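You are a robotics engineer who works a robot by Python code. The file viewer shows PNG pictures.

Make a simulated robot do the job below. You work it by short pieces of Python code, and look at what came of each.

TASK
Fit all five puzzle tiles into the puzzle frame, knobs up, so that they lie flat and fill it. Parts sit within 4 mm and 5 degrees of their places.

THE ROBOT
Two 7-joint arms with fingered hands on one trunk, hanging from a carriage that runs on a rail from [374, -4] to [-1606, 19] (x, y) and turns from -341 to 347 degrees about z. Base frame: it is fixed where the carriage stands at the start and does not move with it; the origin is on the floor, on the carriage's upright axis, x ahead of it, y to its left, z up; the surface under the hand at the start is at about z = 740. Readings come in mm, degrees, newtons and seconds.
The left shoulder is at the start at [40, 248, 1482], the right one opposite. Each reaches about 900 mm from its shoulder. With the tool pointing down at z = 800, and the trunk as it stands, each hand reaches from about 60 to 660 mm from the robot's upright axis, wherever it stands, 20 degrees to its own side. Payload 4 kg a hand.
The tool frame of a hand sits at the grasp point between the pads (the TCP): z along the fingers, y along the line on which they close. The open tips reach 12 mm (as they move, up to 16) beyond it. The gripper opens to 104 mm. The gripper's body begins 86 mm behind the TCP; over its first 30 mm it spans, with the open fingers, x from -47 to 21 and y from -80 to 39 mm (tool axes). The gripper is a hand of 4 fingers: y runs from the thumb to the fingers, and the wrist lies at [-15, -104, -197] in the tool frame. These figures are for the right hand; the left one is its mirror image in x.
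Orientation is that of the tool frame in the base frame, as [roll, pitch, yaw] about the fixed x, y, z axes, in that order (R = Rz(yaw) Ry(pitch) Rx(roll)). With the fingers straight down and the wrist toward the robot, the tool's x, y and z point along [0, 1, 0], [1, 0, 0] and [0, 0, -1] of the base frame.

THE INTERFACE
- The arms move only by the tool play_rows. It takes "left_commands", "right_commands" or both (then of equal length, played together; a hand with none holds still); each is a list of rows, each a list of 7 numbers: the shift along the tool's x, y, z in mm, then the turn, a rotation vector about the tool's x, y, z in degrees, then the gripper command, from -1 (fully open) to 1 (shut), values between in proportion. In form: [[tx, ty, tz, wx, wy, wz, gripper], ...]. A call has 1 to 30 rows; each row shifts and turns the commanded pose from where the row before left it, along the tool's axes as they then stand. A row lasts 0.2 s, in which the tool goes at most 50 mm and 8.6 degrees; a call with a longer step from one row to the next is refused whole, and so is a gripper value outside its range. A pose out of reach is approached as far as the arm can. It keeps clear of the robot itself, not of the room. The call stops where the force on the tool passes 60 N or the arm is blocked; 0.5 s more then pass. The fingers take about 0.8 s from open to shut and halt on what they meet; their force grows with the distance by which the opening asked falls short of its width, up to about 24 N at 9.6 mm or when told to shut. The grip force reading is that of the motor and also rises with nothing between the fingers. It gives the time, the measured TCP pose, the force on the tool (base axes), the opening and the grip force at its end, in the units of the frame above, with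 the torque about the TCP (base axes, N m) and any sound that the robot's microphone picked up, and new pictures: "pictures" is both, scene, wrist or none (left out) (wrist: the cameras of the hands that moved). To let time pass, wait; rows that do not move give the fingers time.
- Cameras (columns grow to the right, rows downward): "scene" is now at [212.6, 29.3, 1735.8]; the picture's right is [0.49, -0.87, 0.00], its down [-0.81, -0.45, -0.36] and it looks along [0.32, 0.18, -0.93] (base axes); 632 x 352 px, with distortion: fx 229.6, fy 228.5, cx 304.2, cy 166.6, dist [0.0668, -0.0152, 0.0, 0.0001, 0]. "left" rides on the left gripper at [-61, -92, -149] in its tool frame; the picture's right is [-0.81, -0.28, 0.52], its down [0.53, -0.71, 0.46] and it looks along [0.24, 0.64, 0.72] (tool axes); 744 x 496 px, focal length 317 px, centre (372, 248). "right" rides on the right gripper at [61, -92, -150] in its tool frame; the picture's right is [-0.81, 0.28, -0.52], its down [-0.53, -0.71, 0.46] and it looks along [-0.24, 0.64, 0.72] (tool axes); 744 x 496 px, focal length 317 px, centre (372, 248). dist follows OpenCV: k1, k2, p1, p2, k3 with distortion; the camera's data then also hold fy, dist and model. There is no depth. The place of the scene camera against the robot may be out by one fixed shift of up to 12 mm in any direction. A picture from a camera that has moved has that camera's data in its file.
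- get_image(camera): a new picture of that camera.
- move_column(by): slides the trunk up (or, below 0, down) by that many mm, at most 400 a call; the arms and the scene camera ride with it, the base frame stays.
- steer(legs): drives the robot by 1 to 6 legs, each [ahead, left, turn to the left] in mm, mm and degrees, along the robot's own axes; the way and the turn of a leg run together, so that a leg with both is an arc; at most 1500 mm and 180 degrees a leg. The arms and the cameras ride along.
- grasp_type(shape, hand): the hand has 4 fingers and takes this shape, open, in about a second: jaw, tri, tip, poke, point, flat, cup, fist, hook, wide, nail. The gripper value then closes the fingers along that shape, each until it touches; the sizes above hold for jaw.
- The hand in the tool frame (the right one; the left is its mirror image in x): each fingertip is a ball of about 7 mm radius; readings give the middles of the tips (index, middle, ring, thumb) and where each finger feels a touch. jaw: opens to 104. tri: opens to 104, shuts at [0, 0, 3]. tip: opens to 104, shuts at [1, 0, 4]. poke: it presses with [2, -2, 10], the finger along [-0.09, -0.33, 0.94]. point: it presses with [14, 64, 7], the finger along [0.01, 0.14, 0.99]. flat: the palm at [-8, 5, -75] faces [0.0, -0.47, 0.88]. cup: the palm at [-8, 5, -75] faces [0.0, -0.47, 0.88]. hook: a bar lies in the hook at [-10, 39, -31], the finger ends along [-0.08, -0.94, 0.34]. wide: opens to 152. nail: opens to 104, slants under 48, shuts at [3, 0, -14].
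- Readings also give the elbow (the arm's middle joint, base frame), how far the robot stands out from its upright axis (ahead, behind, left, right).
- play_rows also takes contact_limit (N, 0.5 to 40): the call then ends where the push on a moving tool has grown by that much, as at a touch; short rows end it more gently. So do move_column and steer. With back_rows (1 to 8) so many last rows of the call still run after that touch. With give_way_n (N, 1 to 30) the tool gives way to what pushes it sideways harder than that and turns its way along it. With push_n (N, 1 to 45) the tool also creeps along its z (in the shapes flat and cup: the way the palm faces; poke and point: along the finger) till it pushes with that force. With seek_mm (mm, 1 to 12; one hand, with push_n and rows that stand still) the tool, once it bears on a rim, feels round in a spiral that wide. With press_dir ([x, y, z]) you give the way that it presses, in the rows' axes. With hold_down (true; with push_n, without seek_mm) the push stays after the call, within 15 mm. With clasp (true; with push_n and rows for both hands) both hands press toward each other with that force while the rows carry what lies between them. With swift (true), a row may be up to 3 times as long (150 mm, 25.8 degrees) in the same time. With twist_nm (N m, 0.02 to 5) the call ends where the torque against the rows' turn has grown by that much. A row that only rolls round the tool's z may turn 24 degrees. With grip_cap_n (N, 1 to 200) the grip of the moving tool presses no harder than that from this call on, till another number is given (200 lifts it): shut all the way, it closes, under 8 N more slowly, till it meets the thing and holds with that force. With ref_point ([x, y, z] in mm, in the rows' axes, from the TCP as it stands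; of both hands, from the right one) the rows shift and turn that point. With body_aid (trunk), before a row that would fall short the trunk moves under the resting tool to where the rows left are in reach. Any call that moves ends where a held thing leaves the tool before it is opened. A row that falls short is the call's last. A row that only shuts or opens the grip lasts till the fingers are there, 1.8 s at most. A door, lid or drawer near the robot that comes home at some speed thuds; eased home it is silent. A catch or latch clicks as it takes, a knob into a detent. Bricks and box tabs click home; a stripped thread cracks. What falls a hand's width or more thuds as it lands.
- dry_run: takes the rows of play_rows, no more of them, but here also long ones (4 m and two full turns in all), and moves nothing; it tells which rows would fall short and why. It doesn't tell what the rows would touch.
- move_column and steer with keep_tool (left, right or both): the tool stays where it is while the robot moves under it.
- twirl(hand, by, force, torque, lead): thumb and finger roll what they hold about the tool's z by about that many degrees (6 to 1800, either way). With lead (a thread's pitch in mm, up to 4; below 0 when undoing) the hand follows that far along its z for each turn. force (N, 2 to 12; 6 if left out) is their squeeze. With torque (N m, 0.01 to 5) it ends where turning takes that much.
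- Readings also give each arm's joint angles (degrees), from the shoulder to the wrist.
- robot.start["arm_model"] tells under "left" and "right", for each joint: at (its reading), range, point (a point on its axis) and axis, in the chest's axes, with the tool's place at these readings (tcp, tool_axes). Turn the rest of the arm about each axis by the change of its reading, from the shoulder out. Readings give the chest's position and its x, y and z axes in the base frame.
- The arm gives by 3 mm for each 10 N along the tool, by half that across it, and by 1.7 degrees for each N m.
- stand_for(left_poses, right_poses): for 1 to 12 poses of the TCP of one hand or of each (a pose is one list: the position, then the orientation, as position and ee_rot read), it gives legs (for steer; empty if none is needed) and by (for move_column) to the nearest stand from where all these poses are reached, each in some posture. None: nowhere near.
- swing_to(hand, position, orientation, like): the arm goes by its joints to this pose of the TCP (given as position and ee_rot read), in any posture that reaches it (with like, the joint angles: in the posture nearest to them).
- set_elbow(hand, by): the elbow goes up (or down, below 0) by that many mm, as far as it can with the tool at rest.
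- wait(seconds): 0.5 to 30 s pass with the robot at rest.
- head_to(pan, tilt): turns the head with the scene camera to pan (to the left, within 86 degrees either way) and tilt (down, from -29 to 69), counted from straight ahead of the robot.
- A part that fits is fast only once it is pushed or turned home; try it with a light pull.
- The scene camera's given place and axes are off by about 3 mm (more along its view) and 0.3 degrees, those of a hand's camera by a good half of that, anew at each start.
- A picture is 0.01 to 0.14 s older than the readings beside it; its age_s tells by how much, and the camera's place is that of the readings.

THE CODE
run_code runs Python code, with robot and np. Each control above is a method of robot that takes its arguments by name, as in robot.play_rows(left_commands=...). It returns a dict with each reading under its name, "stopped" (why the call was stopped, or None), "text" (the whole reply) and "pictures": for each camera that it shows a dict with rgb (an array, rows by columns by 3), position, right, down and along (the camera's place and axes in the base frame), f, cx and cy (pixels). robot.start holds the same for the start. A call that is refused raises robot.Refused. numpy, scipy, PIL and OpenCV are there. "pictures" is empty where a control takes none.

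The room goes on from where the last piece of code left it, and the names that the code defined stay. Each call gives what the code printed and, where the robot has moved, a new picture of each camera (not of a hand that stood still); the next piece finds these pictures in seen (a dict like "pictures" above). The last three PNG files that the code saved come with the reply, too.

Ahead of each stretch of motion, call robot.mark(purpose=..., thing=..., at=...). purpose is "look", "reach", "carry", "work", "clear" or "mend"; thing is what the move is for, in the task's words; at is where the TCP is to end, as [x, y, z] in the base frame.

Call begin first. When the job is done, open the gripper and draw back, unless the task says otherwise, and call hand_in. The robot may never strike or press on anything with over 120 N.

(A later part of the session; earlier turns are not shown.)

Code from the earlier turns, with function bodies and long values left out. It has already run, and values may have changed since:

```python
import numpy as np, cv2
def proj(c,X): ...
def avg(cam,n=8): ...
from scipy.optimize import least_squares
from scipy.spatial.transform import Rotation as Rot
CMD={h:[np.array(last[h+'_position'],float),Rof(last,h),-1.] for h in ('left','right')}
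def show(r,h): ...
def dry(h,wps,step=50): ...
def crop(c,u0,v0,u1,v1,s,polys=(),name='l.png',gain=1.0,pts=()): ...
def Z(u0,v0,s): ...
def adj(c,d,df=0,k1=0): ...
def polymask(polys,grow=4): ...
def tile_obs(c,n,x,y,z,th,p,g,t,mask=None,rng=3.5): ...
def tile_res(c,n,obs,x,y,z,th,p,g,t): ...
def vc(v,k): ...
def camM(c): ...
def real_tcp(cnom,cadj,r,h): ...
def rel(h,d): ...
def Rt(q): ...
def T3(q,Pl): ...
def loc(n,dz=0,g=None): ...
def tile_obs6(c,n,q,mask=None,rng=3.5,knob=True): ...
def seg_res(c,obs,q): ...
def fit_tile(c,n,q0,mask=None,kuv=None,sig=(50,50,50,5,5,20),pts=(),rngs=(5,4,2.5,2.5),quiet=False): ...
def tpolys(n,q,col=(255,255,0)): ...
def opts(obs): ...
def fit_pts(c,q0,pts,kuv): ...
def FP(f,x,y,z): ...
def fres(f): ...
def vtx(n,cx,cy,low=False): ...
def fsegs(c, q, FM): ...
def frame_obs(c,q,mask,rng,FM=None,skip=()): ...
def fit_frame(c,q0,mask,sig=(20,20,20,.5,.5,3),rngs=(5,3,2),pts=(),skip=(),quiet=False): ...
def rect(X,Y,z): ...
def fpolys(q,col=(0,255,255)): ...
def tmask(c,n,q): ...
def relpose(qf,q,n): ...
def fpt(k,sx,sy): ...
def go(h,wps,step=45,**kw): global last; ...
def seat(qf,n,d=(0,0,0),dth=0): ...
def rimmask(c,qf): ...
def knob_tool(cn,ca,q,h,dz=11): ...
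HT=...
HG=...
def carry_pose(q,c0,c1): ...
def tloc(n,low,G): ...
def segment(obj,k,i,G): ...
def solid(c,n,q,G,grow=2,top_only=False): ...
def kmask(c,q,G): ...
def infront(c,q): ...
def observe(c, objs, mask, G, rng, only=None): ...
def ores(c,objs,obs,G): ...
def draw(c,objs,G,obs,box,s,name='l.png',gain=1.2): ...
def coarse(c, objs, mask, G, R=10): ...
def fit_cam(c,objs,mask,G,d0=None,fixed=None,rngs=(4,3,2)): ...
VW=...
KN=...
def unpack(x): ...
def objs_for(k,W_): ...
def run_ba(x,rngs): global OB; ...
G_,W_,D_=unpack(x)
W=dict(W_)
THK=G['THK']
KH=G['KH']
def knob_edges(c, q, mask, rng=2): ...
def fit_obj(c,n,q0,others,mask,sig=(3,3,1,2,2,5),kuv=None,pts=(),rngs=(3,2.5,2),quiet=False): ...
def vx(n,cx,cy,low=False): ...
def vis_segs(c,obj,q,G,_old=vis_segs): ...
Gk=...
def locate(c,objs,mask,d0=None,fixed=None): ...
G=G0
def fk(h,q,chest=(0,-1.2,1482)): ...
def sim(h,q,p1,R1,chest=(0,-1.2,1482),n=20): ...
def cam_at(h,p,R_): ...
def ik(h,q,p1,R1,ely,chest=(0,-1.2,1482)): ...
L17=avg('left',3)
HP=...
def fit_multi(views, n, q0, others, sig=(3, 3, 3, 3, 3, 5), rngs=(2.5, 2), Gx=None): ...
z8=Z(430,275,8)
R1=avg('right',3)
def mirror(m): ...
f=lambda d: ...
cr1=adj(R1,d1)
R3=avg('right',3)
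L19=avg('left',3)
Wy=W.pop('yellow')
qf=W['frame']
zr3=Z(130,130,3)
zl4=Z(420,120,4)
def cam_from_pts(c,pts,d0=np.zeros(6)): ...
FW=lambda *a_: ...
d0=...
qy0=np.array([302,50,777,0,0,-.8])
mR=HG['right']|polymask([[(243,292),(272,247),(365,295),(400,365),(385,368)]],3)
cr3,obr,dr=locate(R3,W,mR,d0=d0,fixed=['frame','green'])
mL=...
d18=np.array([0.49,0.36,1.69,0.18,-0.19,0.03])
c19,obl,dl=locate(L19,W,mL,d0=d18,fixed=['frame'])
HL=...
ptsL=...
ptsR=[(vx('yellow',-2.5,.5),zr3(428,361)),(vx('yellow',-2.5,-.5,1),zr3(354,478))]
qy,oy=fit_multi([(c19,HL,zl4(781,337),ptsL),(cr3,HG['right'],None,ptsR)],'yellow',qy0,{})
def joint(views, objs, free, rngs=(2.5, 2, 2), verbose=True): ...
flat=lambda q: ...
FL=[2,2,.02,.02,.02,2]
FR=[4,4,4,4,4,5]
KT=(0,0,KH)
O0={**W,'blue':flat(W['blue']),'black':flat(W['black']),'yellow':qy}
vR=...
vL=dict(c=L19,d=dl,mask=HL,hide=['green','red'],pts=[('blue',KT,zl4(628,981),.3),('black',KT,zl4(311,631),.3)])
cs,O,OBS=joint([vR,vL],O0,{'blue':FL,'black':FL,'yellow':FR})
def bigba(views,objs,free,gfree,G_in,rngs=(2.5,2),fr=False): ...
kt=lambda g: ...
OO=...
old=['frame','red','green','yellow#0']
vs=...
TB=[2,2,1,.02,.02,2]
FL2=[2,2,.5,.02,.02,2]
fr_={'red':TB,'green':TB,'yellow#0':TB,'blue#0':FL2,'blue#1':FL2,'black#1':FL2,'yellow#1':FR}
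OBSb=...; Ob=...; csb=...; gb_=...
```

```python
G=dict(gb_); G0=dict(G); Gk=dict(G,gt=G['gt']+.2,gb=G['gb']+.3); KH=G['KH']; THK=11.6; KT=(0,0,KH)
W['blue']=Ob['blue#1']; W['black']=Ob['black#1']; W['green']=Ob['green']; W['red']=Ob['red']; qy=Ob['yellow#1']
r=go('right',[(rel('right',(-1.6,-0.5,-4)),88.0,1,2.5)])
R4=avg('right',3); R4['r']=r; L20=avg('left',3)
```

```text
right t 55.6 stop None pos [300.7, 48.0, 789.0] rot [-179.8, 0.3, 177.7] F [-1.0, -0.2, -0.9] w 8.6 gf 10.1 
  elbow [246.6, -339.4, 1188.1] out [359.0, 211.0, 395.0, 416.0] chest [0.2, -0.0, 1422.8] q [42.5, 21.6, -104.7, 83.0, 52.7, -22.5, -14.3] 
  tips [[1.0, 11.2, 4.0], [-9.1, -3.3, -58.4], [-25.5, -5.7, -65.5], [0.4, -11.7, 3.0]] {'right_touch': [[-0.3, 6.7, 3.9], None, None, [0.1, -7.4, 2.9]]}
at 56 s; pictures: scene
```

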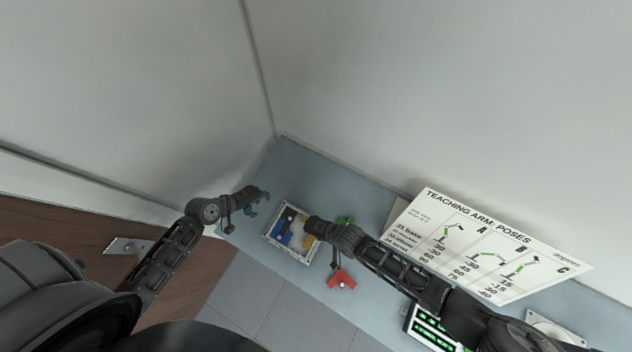

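```python
dL=np.array([-1.32,0.86,3.3,0.15,0.15,-0.17]); cL=adj(L19,dL); cRprev=csb[-1]
def d_for(c,cadj):
    M=camM(c); return np.r_[M.T@(cadj['position']-c['position']),np.degrees(Rot.from_matrix(M.T@camM(cadj)).as_rotvec())]
def stereo(Rn,Ln,n,qprev,cRprev,HLm,HRm=None,hideL=('green','red'),ptsR=(),ptsL=(),free={},rngs=(3,2.5,2),dprev=None):
    HRm=HG['right'] if HRm is None else HRm
    dR=np.array([0.5,-3.2,-0.4,-.13,-.04,.18]) if dprev is None else dprev
    q1=carry_pose(qprev,cRprev,adj(Rn,dR)); m=HRm|solid(adj(Rn,dR),n,q1,G,5)
    dc=coarse(adj(Rn,dR),W,m,G,R=7); dR=dR+np.r_[-np.radians(dc[4])*-220,np.radians(dc[3])*-220,0,0,0,0]
    q1=carry_pose(qprev,cRprev,adj(Rn,dR))
    vR=dict(c=Rn,d=dR,mask=HRm,pts=list(ptsR),dm=np.array([0,-3,-1,-.1,0,.15]),sd=[2,2,2,.25,.25,.25])
    dl_=d_for(Ln,cL); vL=dict(c=Ln,d=dl_,mask=HLm,hide=hideL,pts=list(ptsL),dm=dl_,sd=[.7,.7,.7,.15,.15,.15])
    cs,O,OBS=joint([vR,vL],{**W,n:q1},{n:FR,**free},rngs=rngs)
    return cs,O,OBS
HL2=HL|np.roll(HL,5,0)
cs,O,OBS=stereo(R4,L20,'yellow',qy,cRprev,HL2)
draw(cs[0],O,G,OBS[0],(115,100,460,440),4,name='r.png',gain=1.3)
draw(cs[1],O,G,OBS[1],(400,170,744,480),4,gain=1.1)
```

```text
cam [ 0.21 -4.37 -2.09 -0.27 -0.09  0.17] med 0.14 [('framein2', -0.9), ('blacklow0', 0.6), ('blacktop4', 0.8)] []
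cam [-1.07  1.3   3.31  0.17  0.22 -0.22] med 0.24 [] []
yellow off target (frame axes) [-1.48  0.36 15.74] yaw,tiltx,tilty [-0.29 -1.26  1.13]
at 56 s; pictures: r.png, l.png
```

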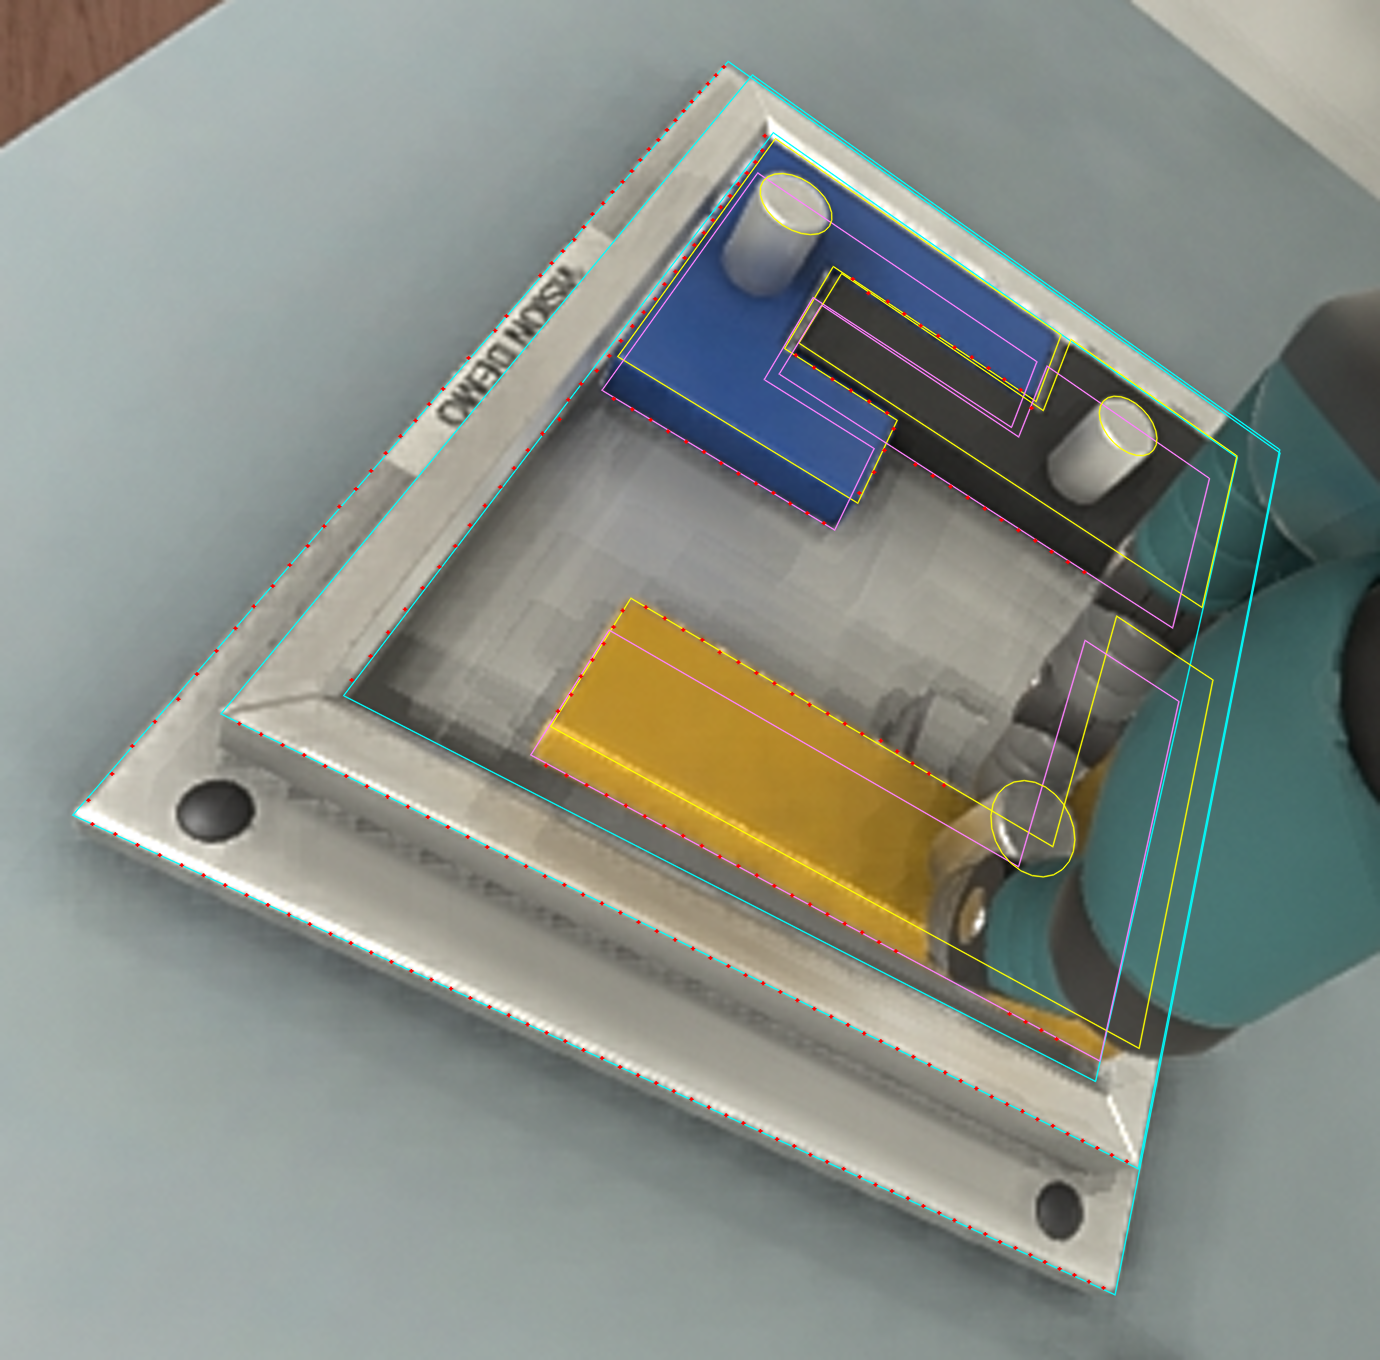

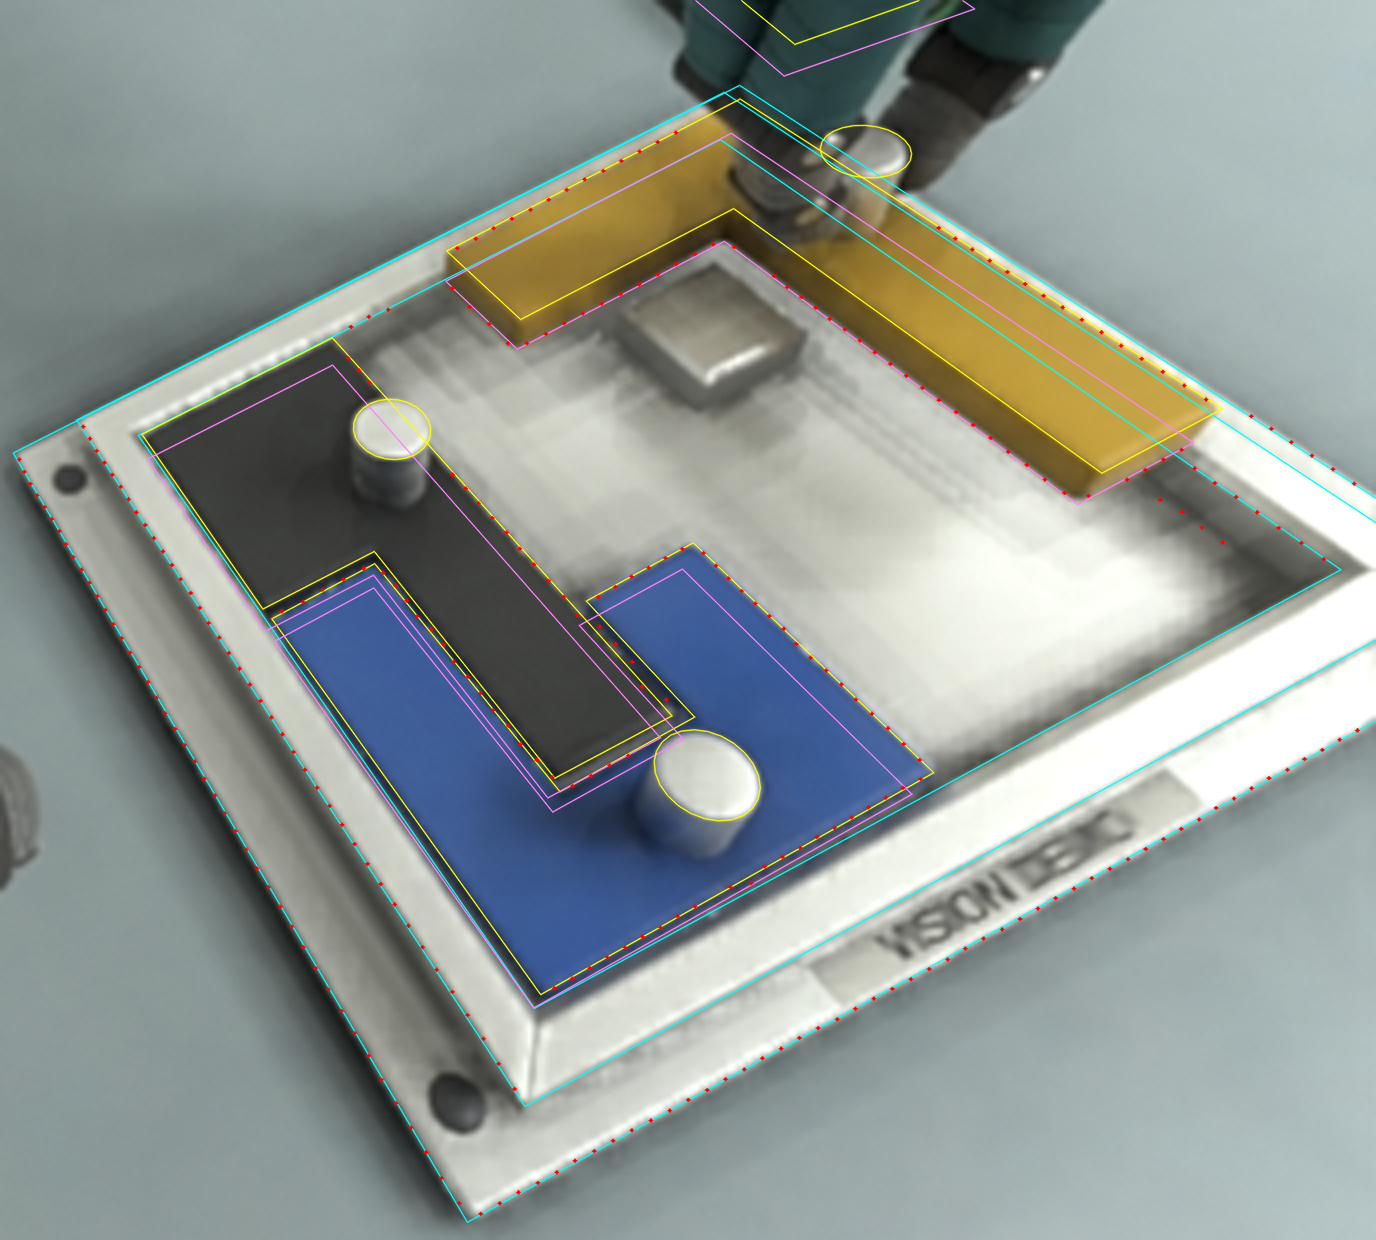

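```python
qy=O['yellow']; cRprev=cs[0]
r=go('right',[(rel('right',(1.1,-0.1,-3.5)),88.3,1,2)],contact_limit=3)
R5=avg('right',3); R5['r']=r; L21=avg('left',3)
```

```text
right t 56.4 stop None pos [301.2, 46.9, 784.1] rot [-179.9, 0.2, 178.4] F [-0.1, 0.1, -1.3] w 8.6 gf 11.2 
  elbow [244.5, -337.1, 1185.0] out [360.0, 211.0, 395.0, 414.0] chest [0.2, -0.0, 1422.8] q [43.0, 21.1, -105.7, 81.9, 54.5, -21.7, -15.8] 
  tips [[1.0, 11.2, 4.0], [-9.1, -3.3, -58.4], [-25.5, -5.7, -65.5], [0.4, -11.7, 3.0]] {'right_touch': [[0.8, 6.8, 3.6], None, None, [-0.5, -7.4, 3.1]]}
at 56 s; pictures: scene, right
```

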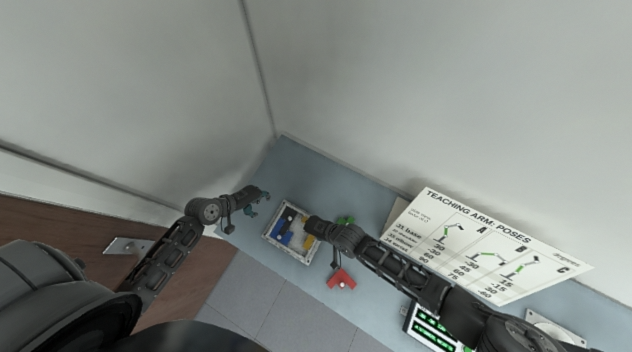

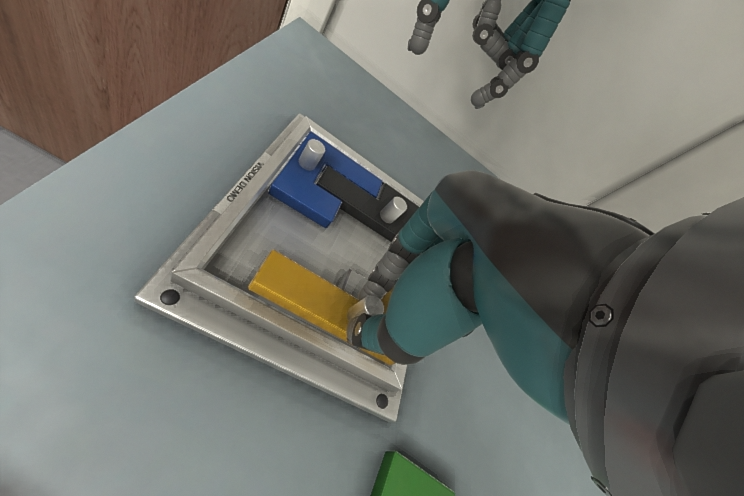

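```python
HL2=HL|np.roll(HL,5,0)|np.roll(HL,9,0)
cs,O,OBS=stereo(R5,L21,'yellow',qy,cRprev,HL2)
draw(cs[1],O,G,OBS[1],(480,170,744,330),5,gain=1.1)
```

```text
cam [-0.6  -4.82 -0.89 -0.15  0.09  0.25] med 0.25 [('framein2', -0.9), ('bluetop1', 0.6), ('blacktop4', 1.3)] []
cam [-1.1   1.08  3.56  0.11  0.22 -0.2 ] med 0.24 [] []
yellow off target (frame axes) [-1.2  -0.23 12.03] yaw,tiltx,tilty [ 0.42 -1.31  1.23]
at 56 s; pictures: l.png
```

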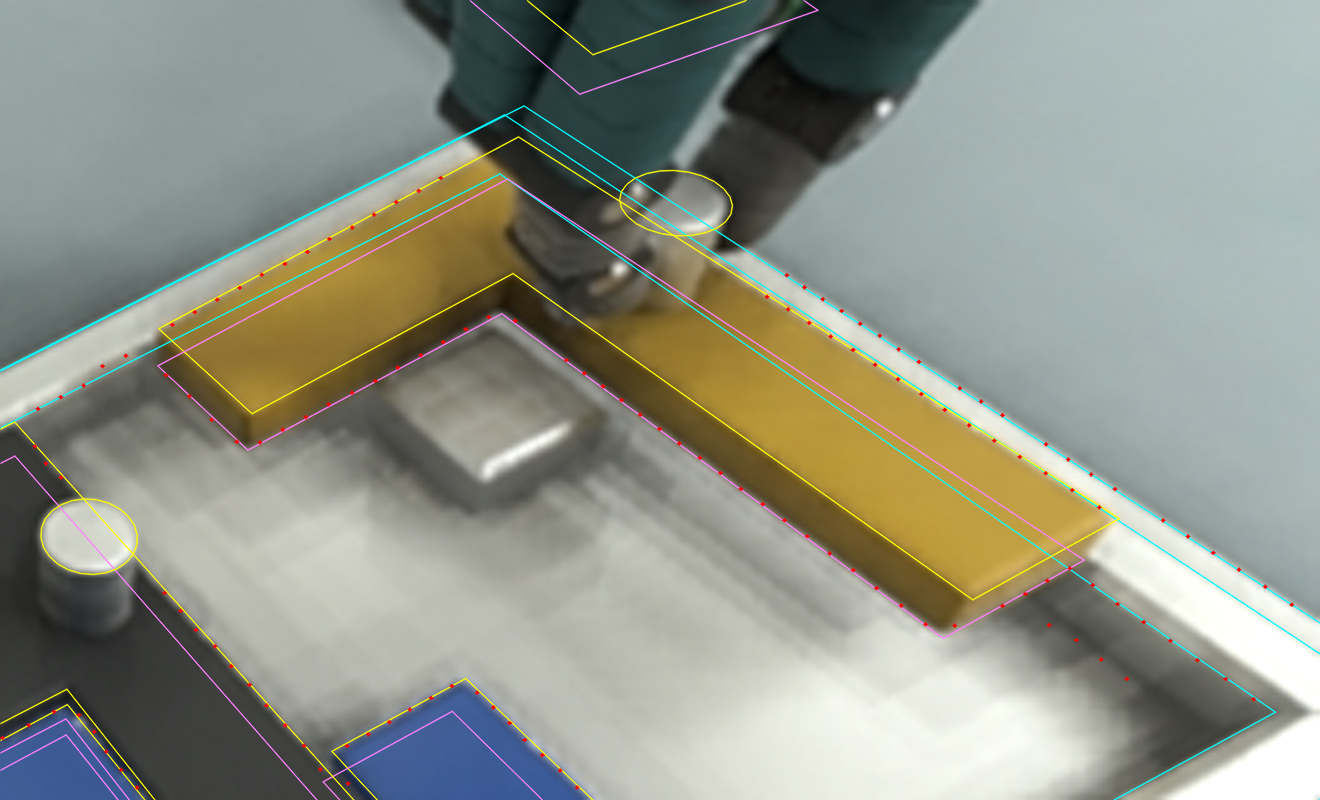

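```python
qy=O['yellow']; cRprev=cs[0]
r=go('right',[(rel('right',(0.9,0.8,-0.5)),88.0,1,2)])
r=go('right',[(rel('right',(0.1,0,-13)),88.0,1,2.2)],contact_limit=3.5)
R6=avg('right',3); R6['r']=r; L22=avg('left',3)
crop(L22,480,150,744,350,5,gain=1.1)
```

```text
right t 56.9 stop None pos [300.1, 47.0, 784.3] rot [-179.9, 0.2, 178.3] F [0.3, 0.1, -2.1] w 8.7 gf 11.2 
  elbow [249.0, -334.1, 1190.9] out [361.0, 211.0, 395.0, 413.0] chest [0.3, -0.0, 1422.8] q [43.0, 21.0, -105.7, 81.7, 54.8, -21.6, -16.0] 
  tips [[1.0, 11.2, 4.0], [-7.8, -3.5, -59.3], [-24.7, -3.7, -66.9], [0.4, -11.7, 3.0]] {'right_touch': [[1.7, 6.3, 4.0], None, None, [0.9, -7.2, 2.6]]}
right t 58.3 stop None pos [301.9, 47.0, 773.1] rot [-180.0, 0.2, 178.4] F [0.0, -1.2, 1.2] w 7.8 gf 10.9 
  elbow [246.7, -333.0, 1188.2] out [363.0, 211.0, 395.0, 408.0] chest [0.2, -0.0, 1422.8] q [42.9, 19.8, -106.8, 78.9, 57.1, -19.7, -18.1] 
  tips [[1.0, 11.2, 4.0], [-7.5, -2.5, -59.1], [-24.7, -3.7, -66.9], [0.5, -12.4, 3.6]] {'right_touch': [[0.7, 6.8, 4.1], None, None, [1.1, -7.5, 2.7]]}
at 58 s; pictures: scene, right, l.png
```

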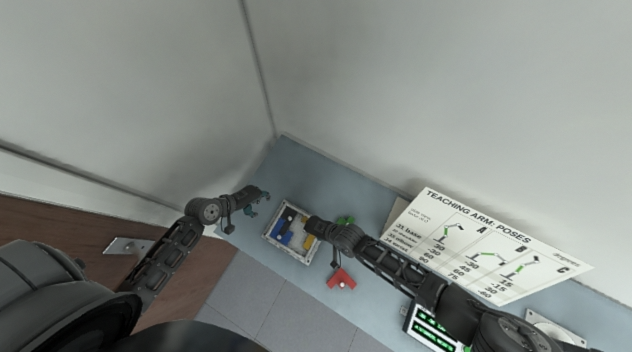

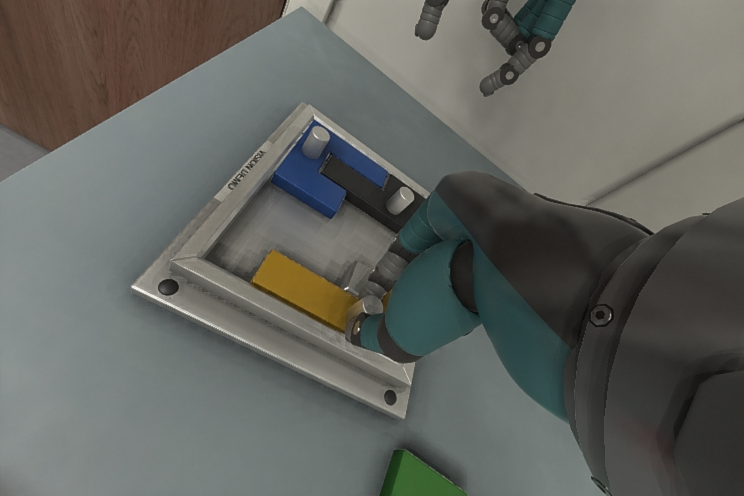

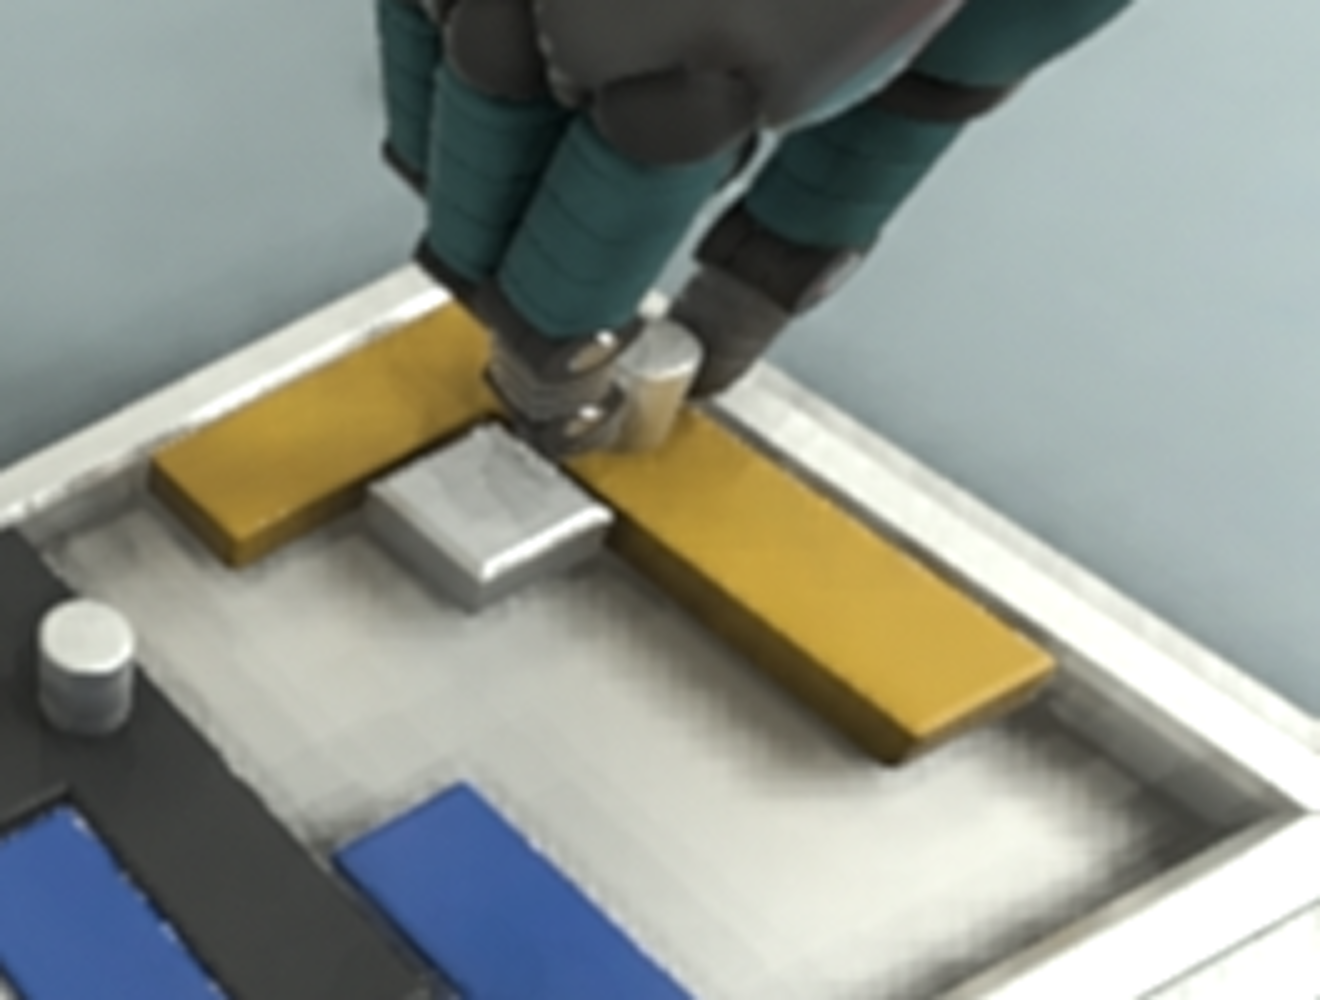

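```python
zl5=Z(480,150,5)
HL3=HP|polymask([[zl5(*p) for p in [(370,-700),(1320,-700),(1320,0),(1130,0),(880,260),(740,385),(690,410),(660,455),(550,460),(485,380),(480,320),(410,260),(375,150)]]],3)
cs,O,OBS=stereo(R6,L22,'yellow',qy,cRprev,HL3,ptsL=[('yellow',vx('yellow',-2.5,-.5),zl5(1056,661),.7),('yellow',vx('yellow',1.5,2.5),zl5(150,459),.7)])
draw(cs[1],O,G,OBS[1],(480,170,744,330),5,gain=1.1)
```

```text
cam [ 0.09 -4.06 -1.32 -0.18 -0.12  0.21] med 0.25 [('blacktop4', 1.2)] []
cam [-0.89  1.17  3.43  0.12  0.21 -0.19] med 0.24 [] [[0.5, 1.1], [-0.3, -1.0]]
yellow off target (frame axes) [ 0.07 -0.12  1.34] yaw,tiltx,tilty [-0.32 -2.03 -1.16]
at 58 s; pictures: l.png
```

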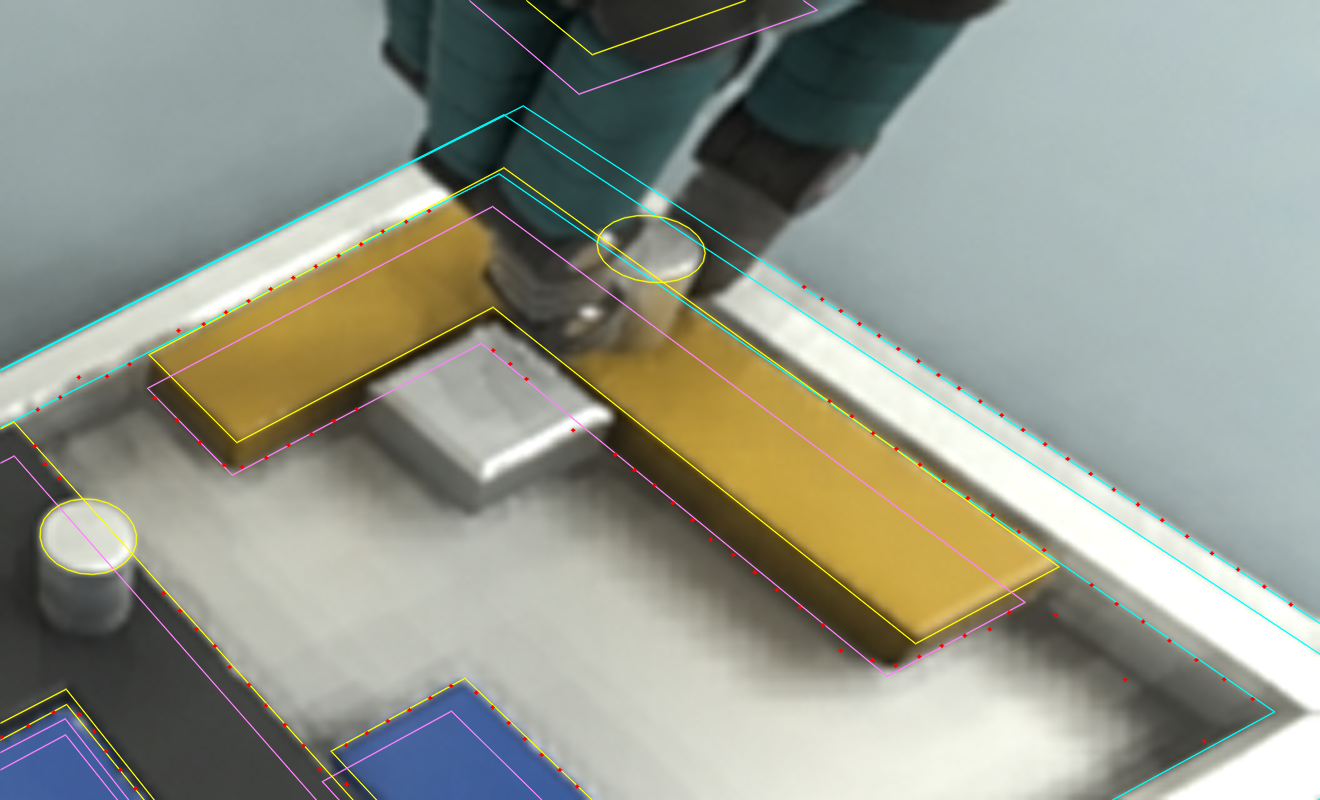

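```python
r=go('right',[(rel('right',(0.7,-0.9,-0.8)),88.0,1,2)])
robot.mark(purpose='clear',thing='yellow puzzle tile',at=[298,42,808])
r=go('right',[(rel('right',(0,0,0)),88.0,0.7),(rel('right',(0,0,0.3)),88.0,0.45),(rel('right',(0,0,1)),88.0,0.45),(rel('right',(0,0,14)),88.0,0.42,14),(rel('right',(-4,-5,36)),85.0,0.35,25)])
R7=avg('right',2); R7['r']=r
robot.mark(purpose='reach',thing='red puzzle tile',at=[197,-118,765])
r=go('right',[((207,-103,808),2,0.3,25),((197,-118,792),-8,0.3,16)])
R8=avg('right',3); R8['r']=r; L23=avg('left',3)
crop(R8,200,180,490,460,4,gain=1.2,name='r.png')
crop(L23,400,170,744,480,4,gain=1.1)
```

```text
right t 58.6 stop None pos [301.9, 46.8, 773.0] rot [-180.0, 0.2, 178.4] F [-1.8, 0.0, 2.7] w 7.8 gf 11.5 
  elbow [249.0, -330.8, 1185.4] out [363.0, 211.0, 395.0, 408.0] chest [0.3, -0.0, 1422.8] q [42.9, 19.8, -106.9, 78.9, 57.2, -19.6, -18.2] 
  tips [[1.0, 11.2, 4.0], [-7.5, -2.5, -59.1], [-24.7, -3.7, -66.9], [0.5, -12.4, 3.6]] {'right_touch': [[0.1, 7.6, 4.2], None, None, [1.2, -7.6, 2.8]]}
right t 60.9 stop None pos [298.8, 40.0, 807.7] rot [-179.7, -0.1, 175.1] F [-0.3, -0.2, 0.0] w 31.2 gf 0.1 
  elbow [237.7, -356.8, 1186.2] out [354.0, 210.0, 395.0, 432.0] chest [0.4, -0.0, 1422.7] q [41.0, 25.1, -101.1, 88.6, 46.9, -26.3, -8.8] 
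  tips [[0.0, 22.8, 4.4], [-8.9, -3.6, -47.5], [-24.9, -7.3, -55.4], [-0.5, -23.6, 3.7]] {}
right t 63.9 stop None pos [197.2, -119.4, 791.1] rot [-180.0, 0.0, 81.8] F [-0.1, -0.3, 0.1] w 35.6 gf 0.1 
  elbow [-82.4, -379.0, 1151.5] out [335.0, 211.0, 395.0, 458.0] chest [0.1, -0.0, 1422.1] q [-28.0, 28.0, -48.5, 106.3, -45.1, -57.0, 83.5] 
  tips [[0.5, 25.0, 4.1], [-9.1, -4.3, -46.9], [-24.9, -7.3, -55.4], [-0.4, -26.2, 2.6]] {}
at 64 s; pictures: scene, right, r.png, l.png
```

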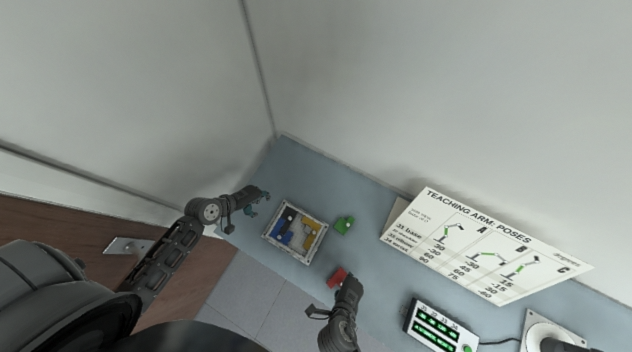

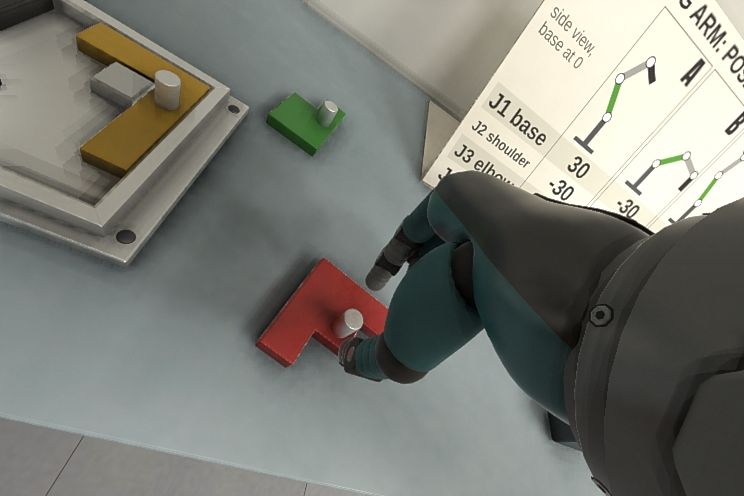

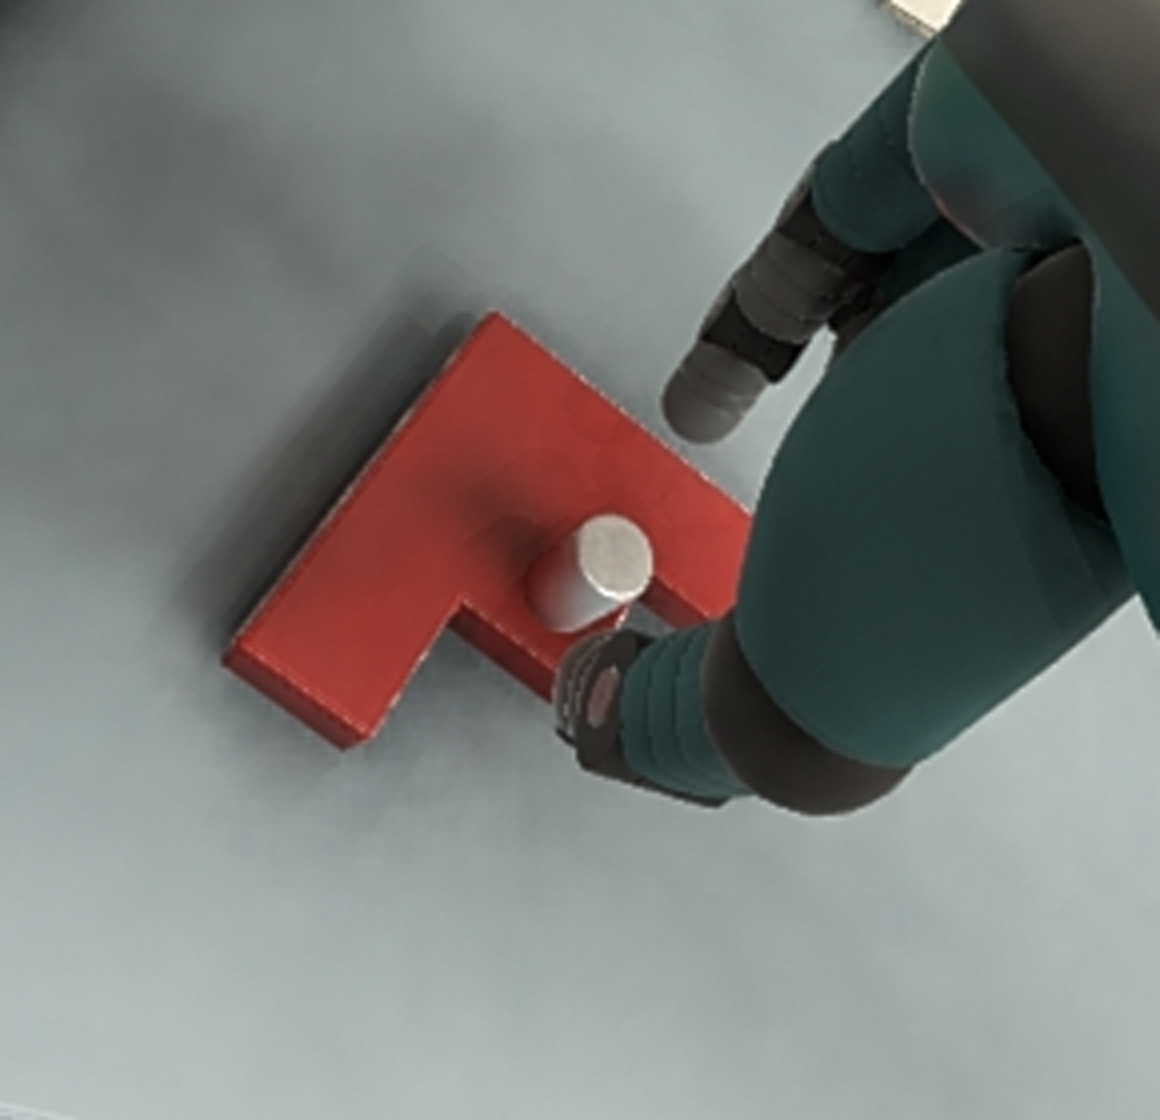

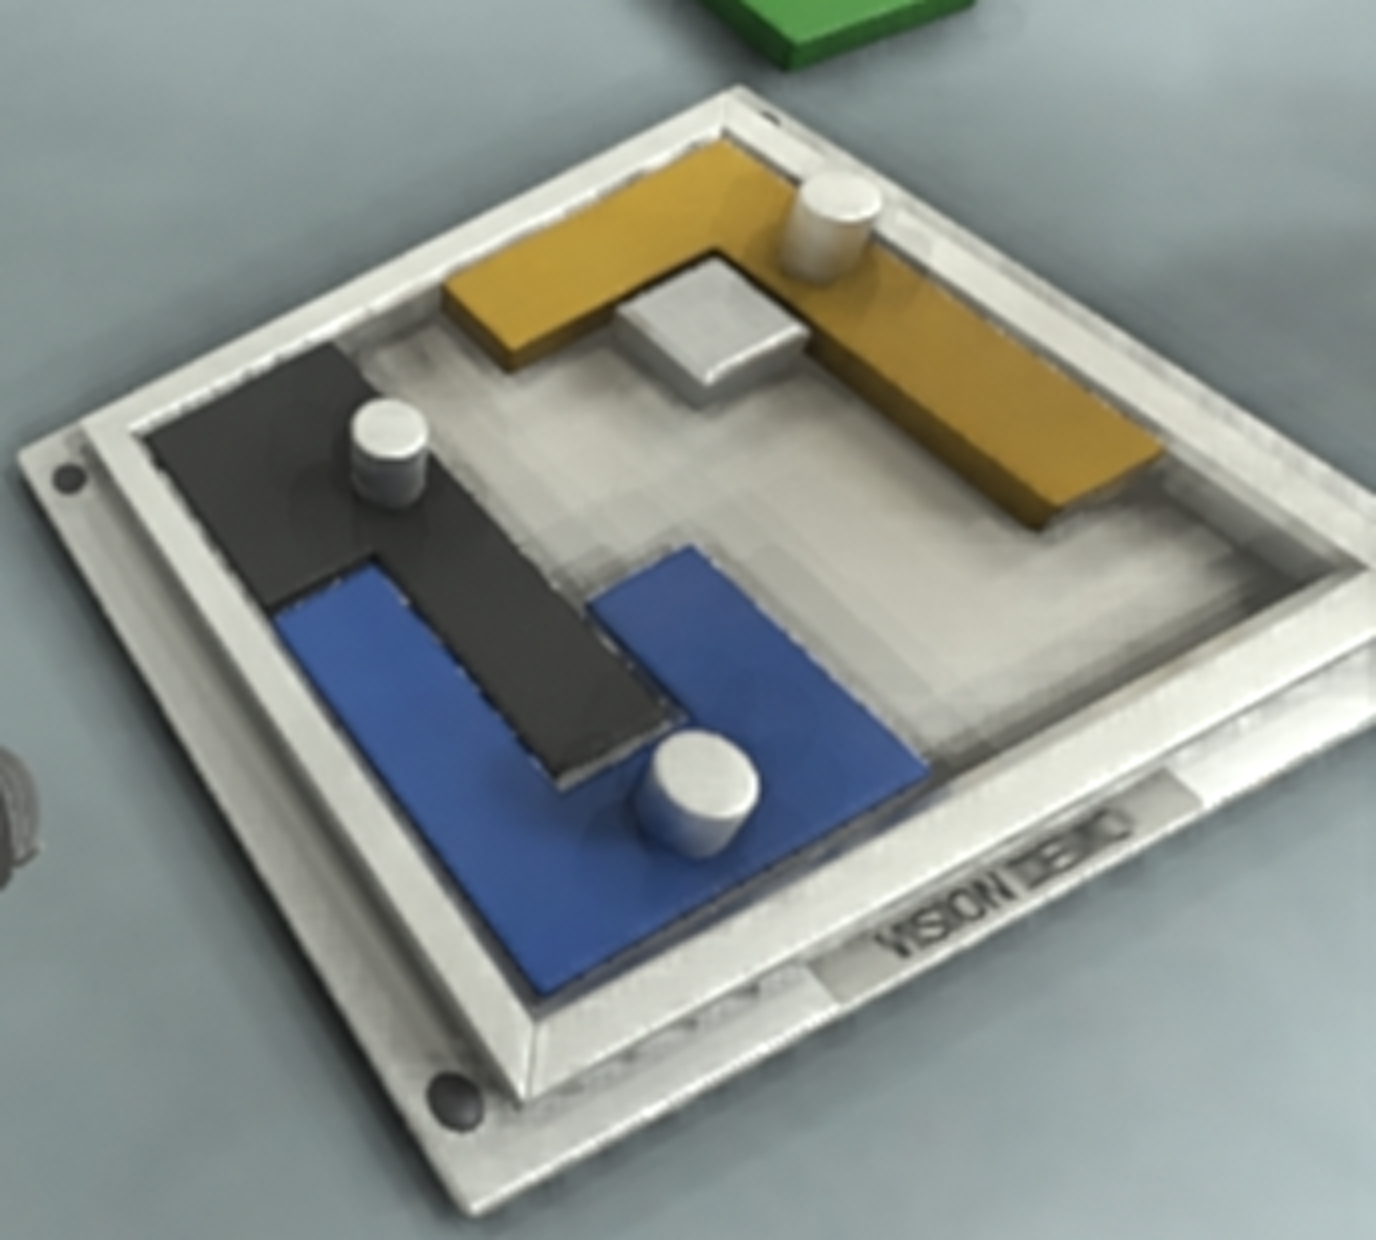

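```python
z9=Z(200,180,4); zl4b=Z(400,170,4)
W['yellow']=flat(O['yellow']); W['yellow'][2]=qf[2]+THK
d0=cam_from_pts(R8,[(T3(W['red'],KT),z9(616,557)),(T3(W['red'],vx('red',-1.5,1.5)),z9(496,311)),(T3(W['red'],vx('red',-1.5,-1.5,1)),z9(221,660)),(FW(G['px'],-G['py'],0),(249.5,108.5)),(T3(W['green'],KT),(330,106.5))],np.array([0,-3,-1,0,0,0.]))
vR=dict(c=R8,d=d0,mask=HT['right'],pts=[('red',KT,z9(616,557),.3)],dm=np.array([0,-3,-1,-.1,0,.15]),hide=['black','blue'])
dl_=d_for(L23,cL); vL=dict(c=L23,d=dl_,mask=HP,hide=['red'],pts=[('yellow',KT,zl4b(843,196),.3)],dm=dl_,sd=[.7,.7,.7,.15,.15,.15])
cs,O,OBS=joint([vR,vL],W,{'yellow':[2,2,1,1,1,2],'red':[2,2,.3,.02,.02,2]})
W['yellow']=O['yellow']; W['red']=O['red']; cr8=cs[0]
print('red',np.round(O['red'],2),'knob in tool',knob_tool(R8,cr8,O['red'],'right'),'yellow was',knob_tool(R1,cr1,Wy,'right'))
draw(cs[0],O,G,OBS[0],(0,0,420,400),3,name='r.png',gain=1.3)
```

```text
pts [-4.1  -2.25 -6.    0.11  0.07  0.65] [-0.1 -0.2 -0.5 -0.5  0.1  0.5  0.1  0.   0.5  0. ]
cam [-4.12 -1.03 -4.72  0.33  0.13  0.34] med 0.15 [('redtop1', 0.9), ('greentop3', -0.9)] [[-1.2, -0.8]]
cam [-0.96  0.9   3.46  0.12  0.18 -0.17] med 0.25 [('bluetop7', 1.1)] [[-0.3, 0.0]]
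yellow off target (frame axes) [ 0.59 -0.81  0.11] yaw,tiltx,tilty [ 0.16  0.5  -0.12]
red off target (frame axes) [-100.95 -218.52   -6.91] yaw,tiltx,tilty [-106.3    0.     0. ]
red [ 197.26 -114.94  749.89    0.      0.   -107.15] knob in tool [ 1.08825026  0.39264343 40.39232786] yellow was [ 0.17204288 -0.08818579 41.12031099]
at 64 s; pictures: r.png
```

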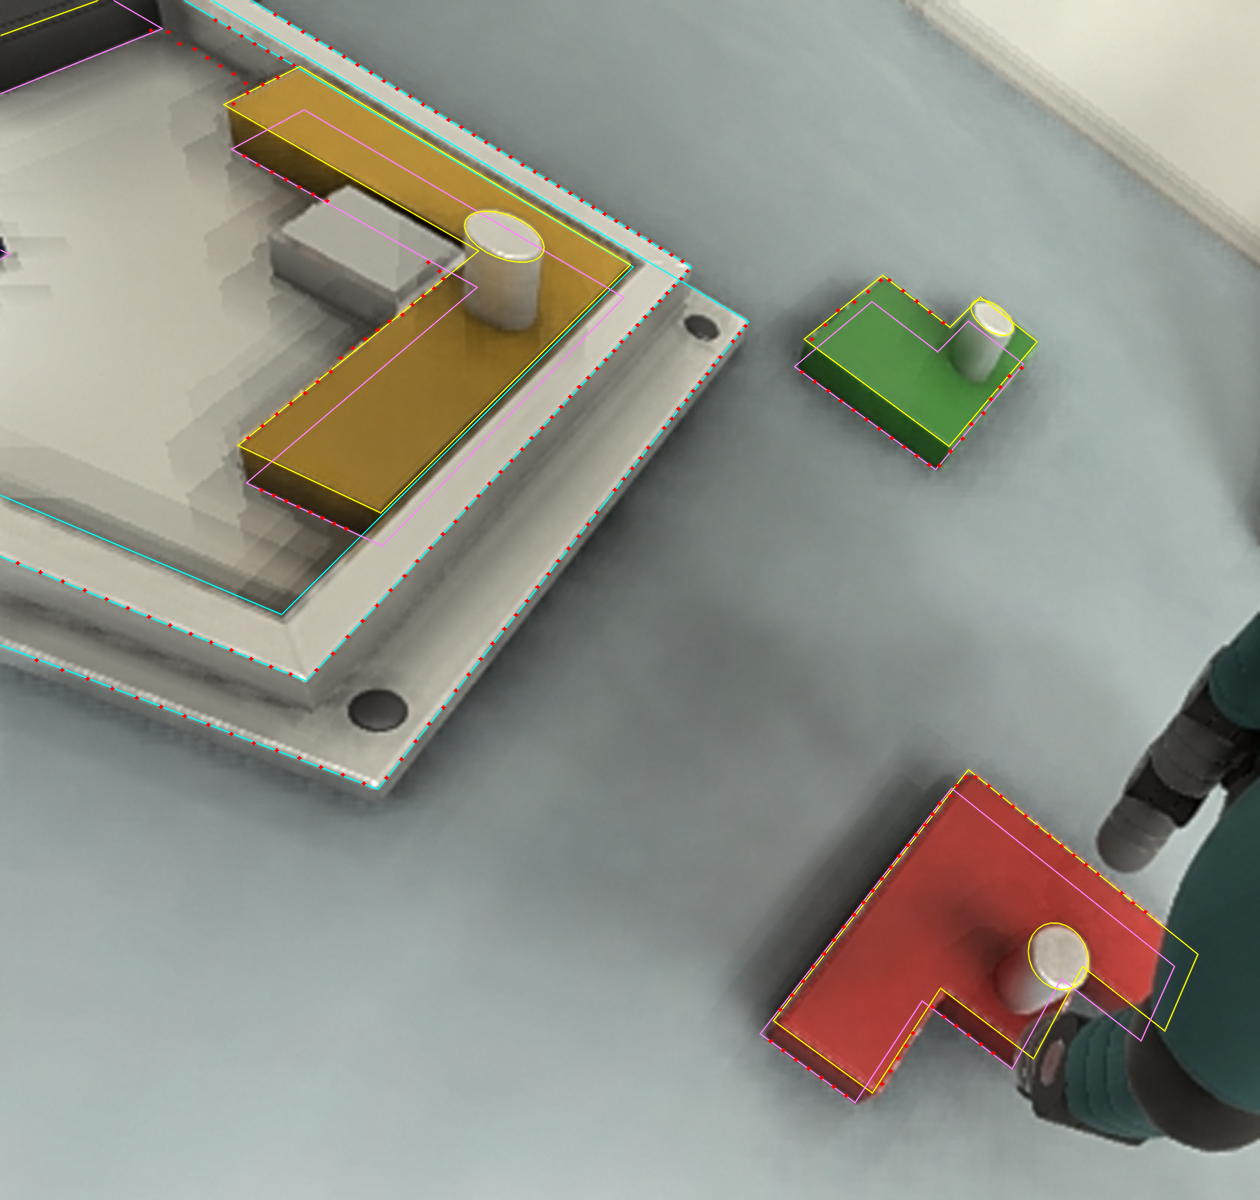

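```python
r=go('right',[(rel('right',(1.3,-1.0,-13)),-8,0.4,14),(rel('right',(1.3,-1.0,-26.5)),-8,0.45,8)])
r=robot.play_rows(right_commands=[[0,0,0,0,0,0,1.0]]*3,grip_cap_n=11); last=r; CMD['right'][2]=1.0; show(r,'right')
R9=avg('right',3); R9['r']=r
crop(R9,220,200,460,420,5,gain=1.3)
dry('right',[((197,-118,808),-8),((290,85,808),90),((302,99,792),98),((302,99,772),98)])
```

```text
right t 64.9 stop None pos [198.3, -118.6, 766.3] rot [180.0, 0.2, 81.9] F [0.5, -0.9, -1.0] w 32.3 gf 0.1 
  elbow [-74.7, -368.7, 1142.9] out [335.0, 211.0, 395.0, 449.0] chest [0.3, -0.1, 1422.1] q [-26.6, 25.9, -48.6, 100.6, -46.8, -54.2, 85.8] 
  tips [[0.3, 21.1, 2.7], [-9.1, -4.3, -46.9], [-24.9, -7.3, -55.4], [-0.2, -22.4, 2.0]] {}
right t 66.8 stop None pos [197.9, -118.7, 766.0] rot [180.0, 0.1, 81.9] F [0.2, 0.1, 0.4] w 11.9 gf 11.4 
  elbow [-77.2, -371.6, 1146.1] out [335.0, 211.0, 395.0, 449.0] chest [0.3, -0.0, 1422.1] q [-26.7, 26.0, -48.6, 100.5, -46.8, -54.2, 85.8] 
  tips [[1.2, 10.8, 3.3], [-8.2, -5.0, -52.1], [-25.4, -7.5, -59.0], [-0.7, -13.5, 1.8]] {'right_touch': [[-0.7, 6.3, 3.3], None, None, [0.1, -7.3, 3.2]]}
16 every row is in reach
right fingertips at the last pose, as now bent (base frame): [[299.0, 110.0, 769.0], [310.0, 96.0, 824.0], [327.0, 95.0, 832.0], [303.0, 86.0, 770.0]]
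at 67 s; pictures: scene, right, l.png
```

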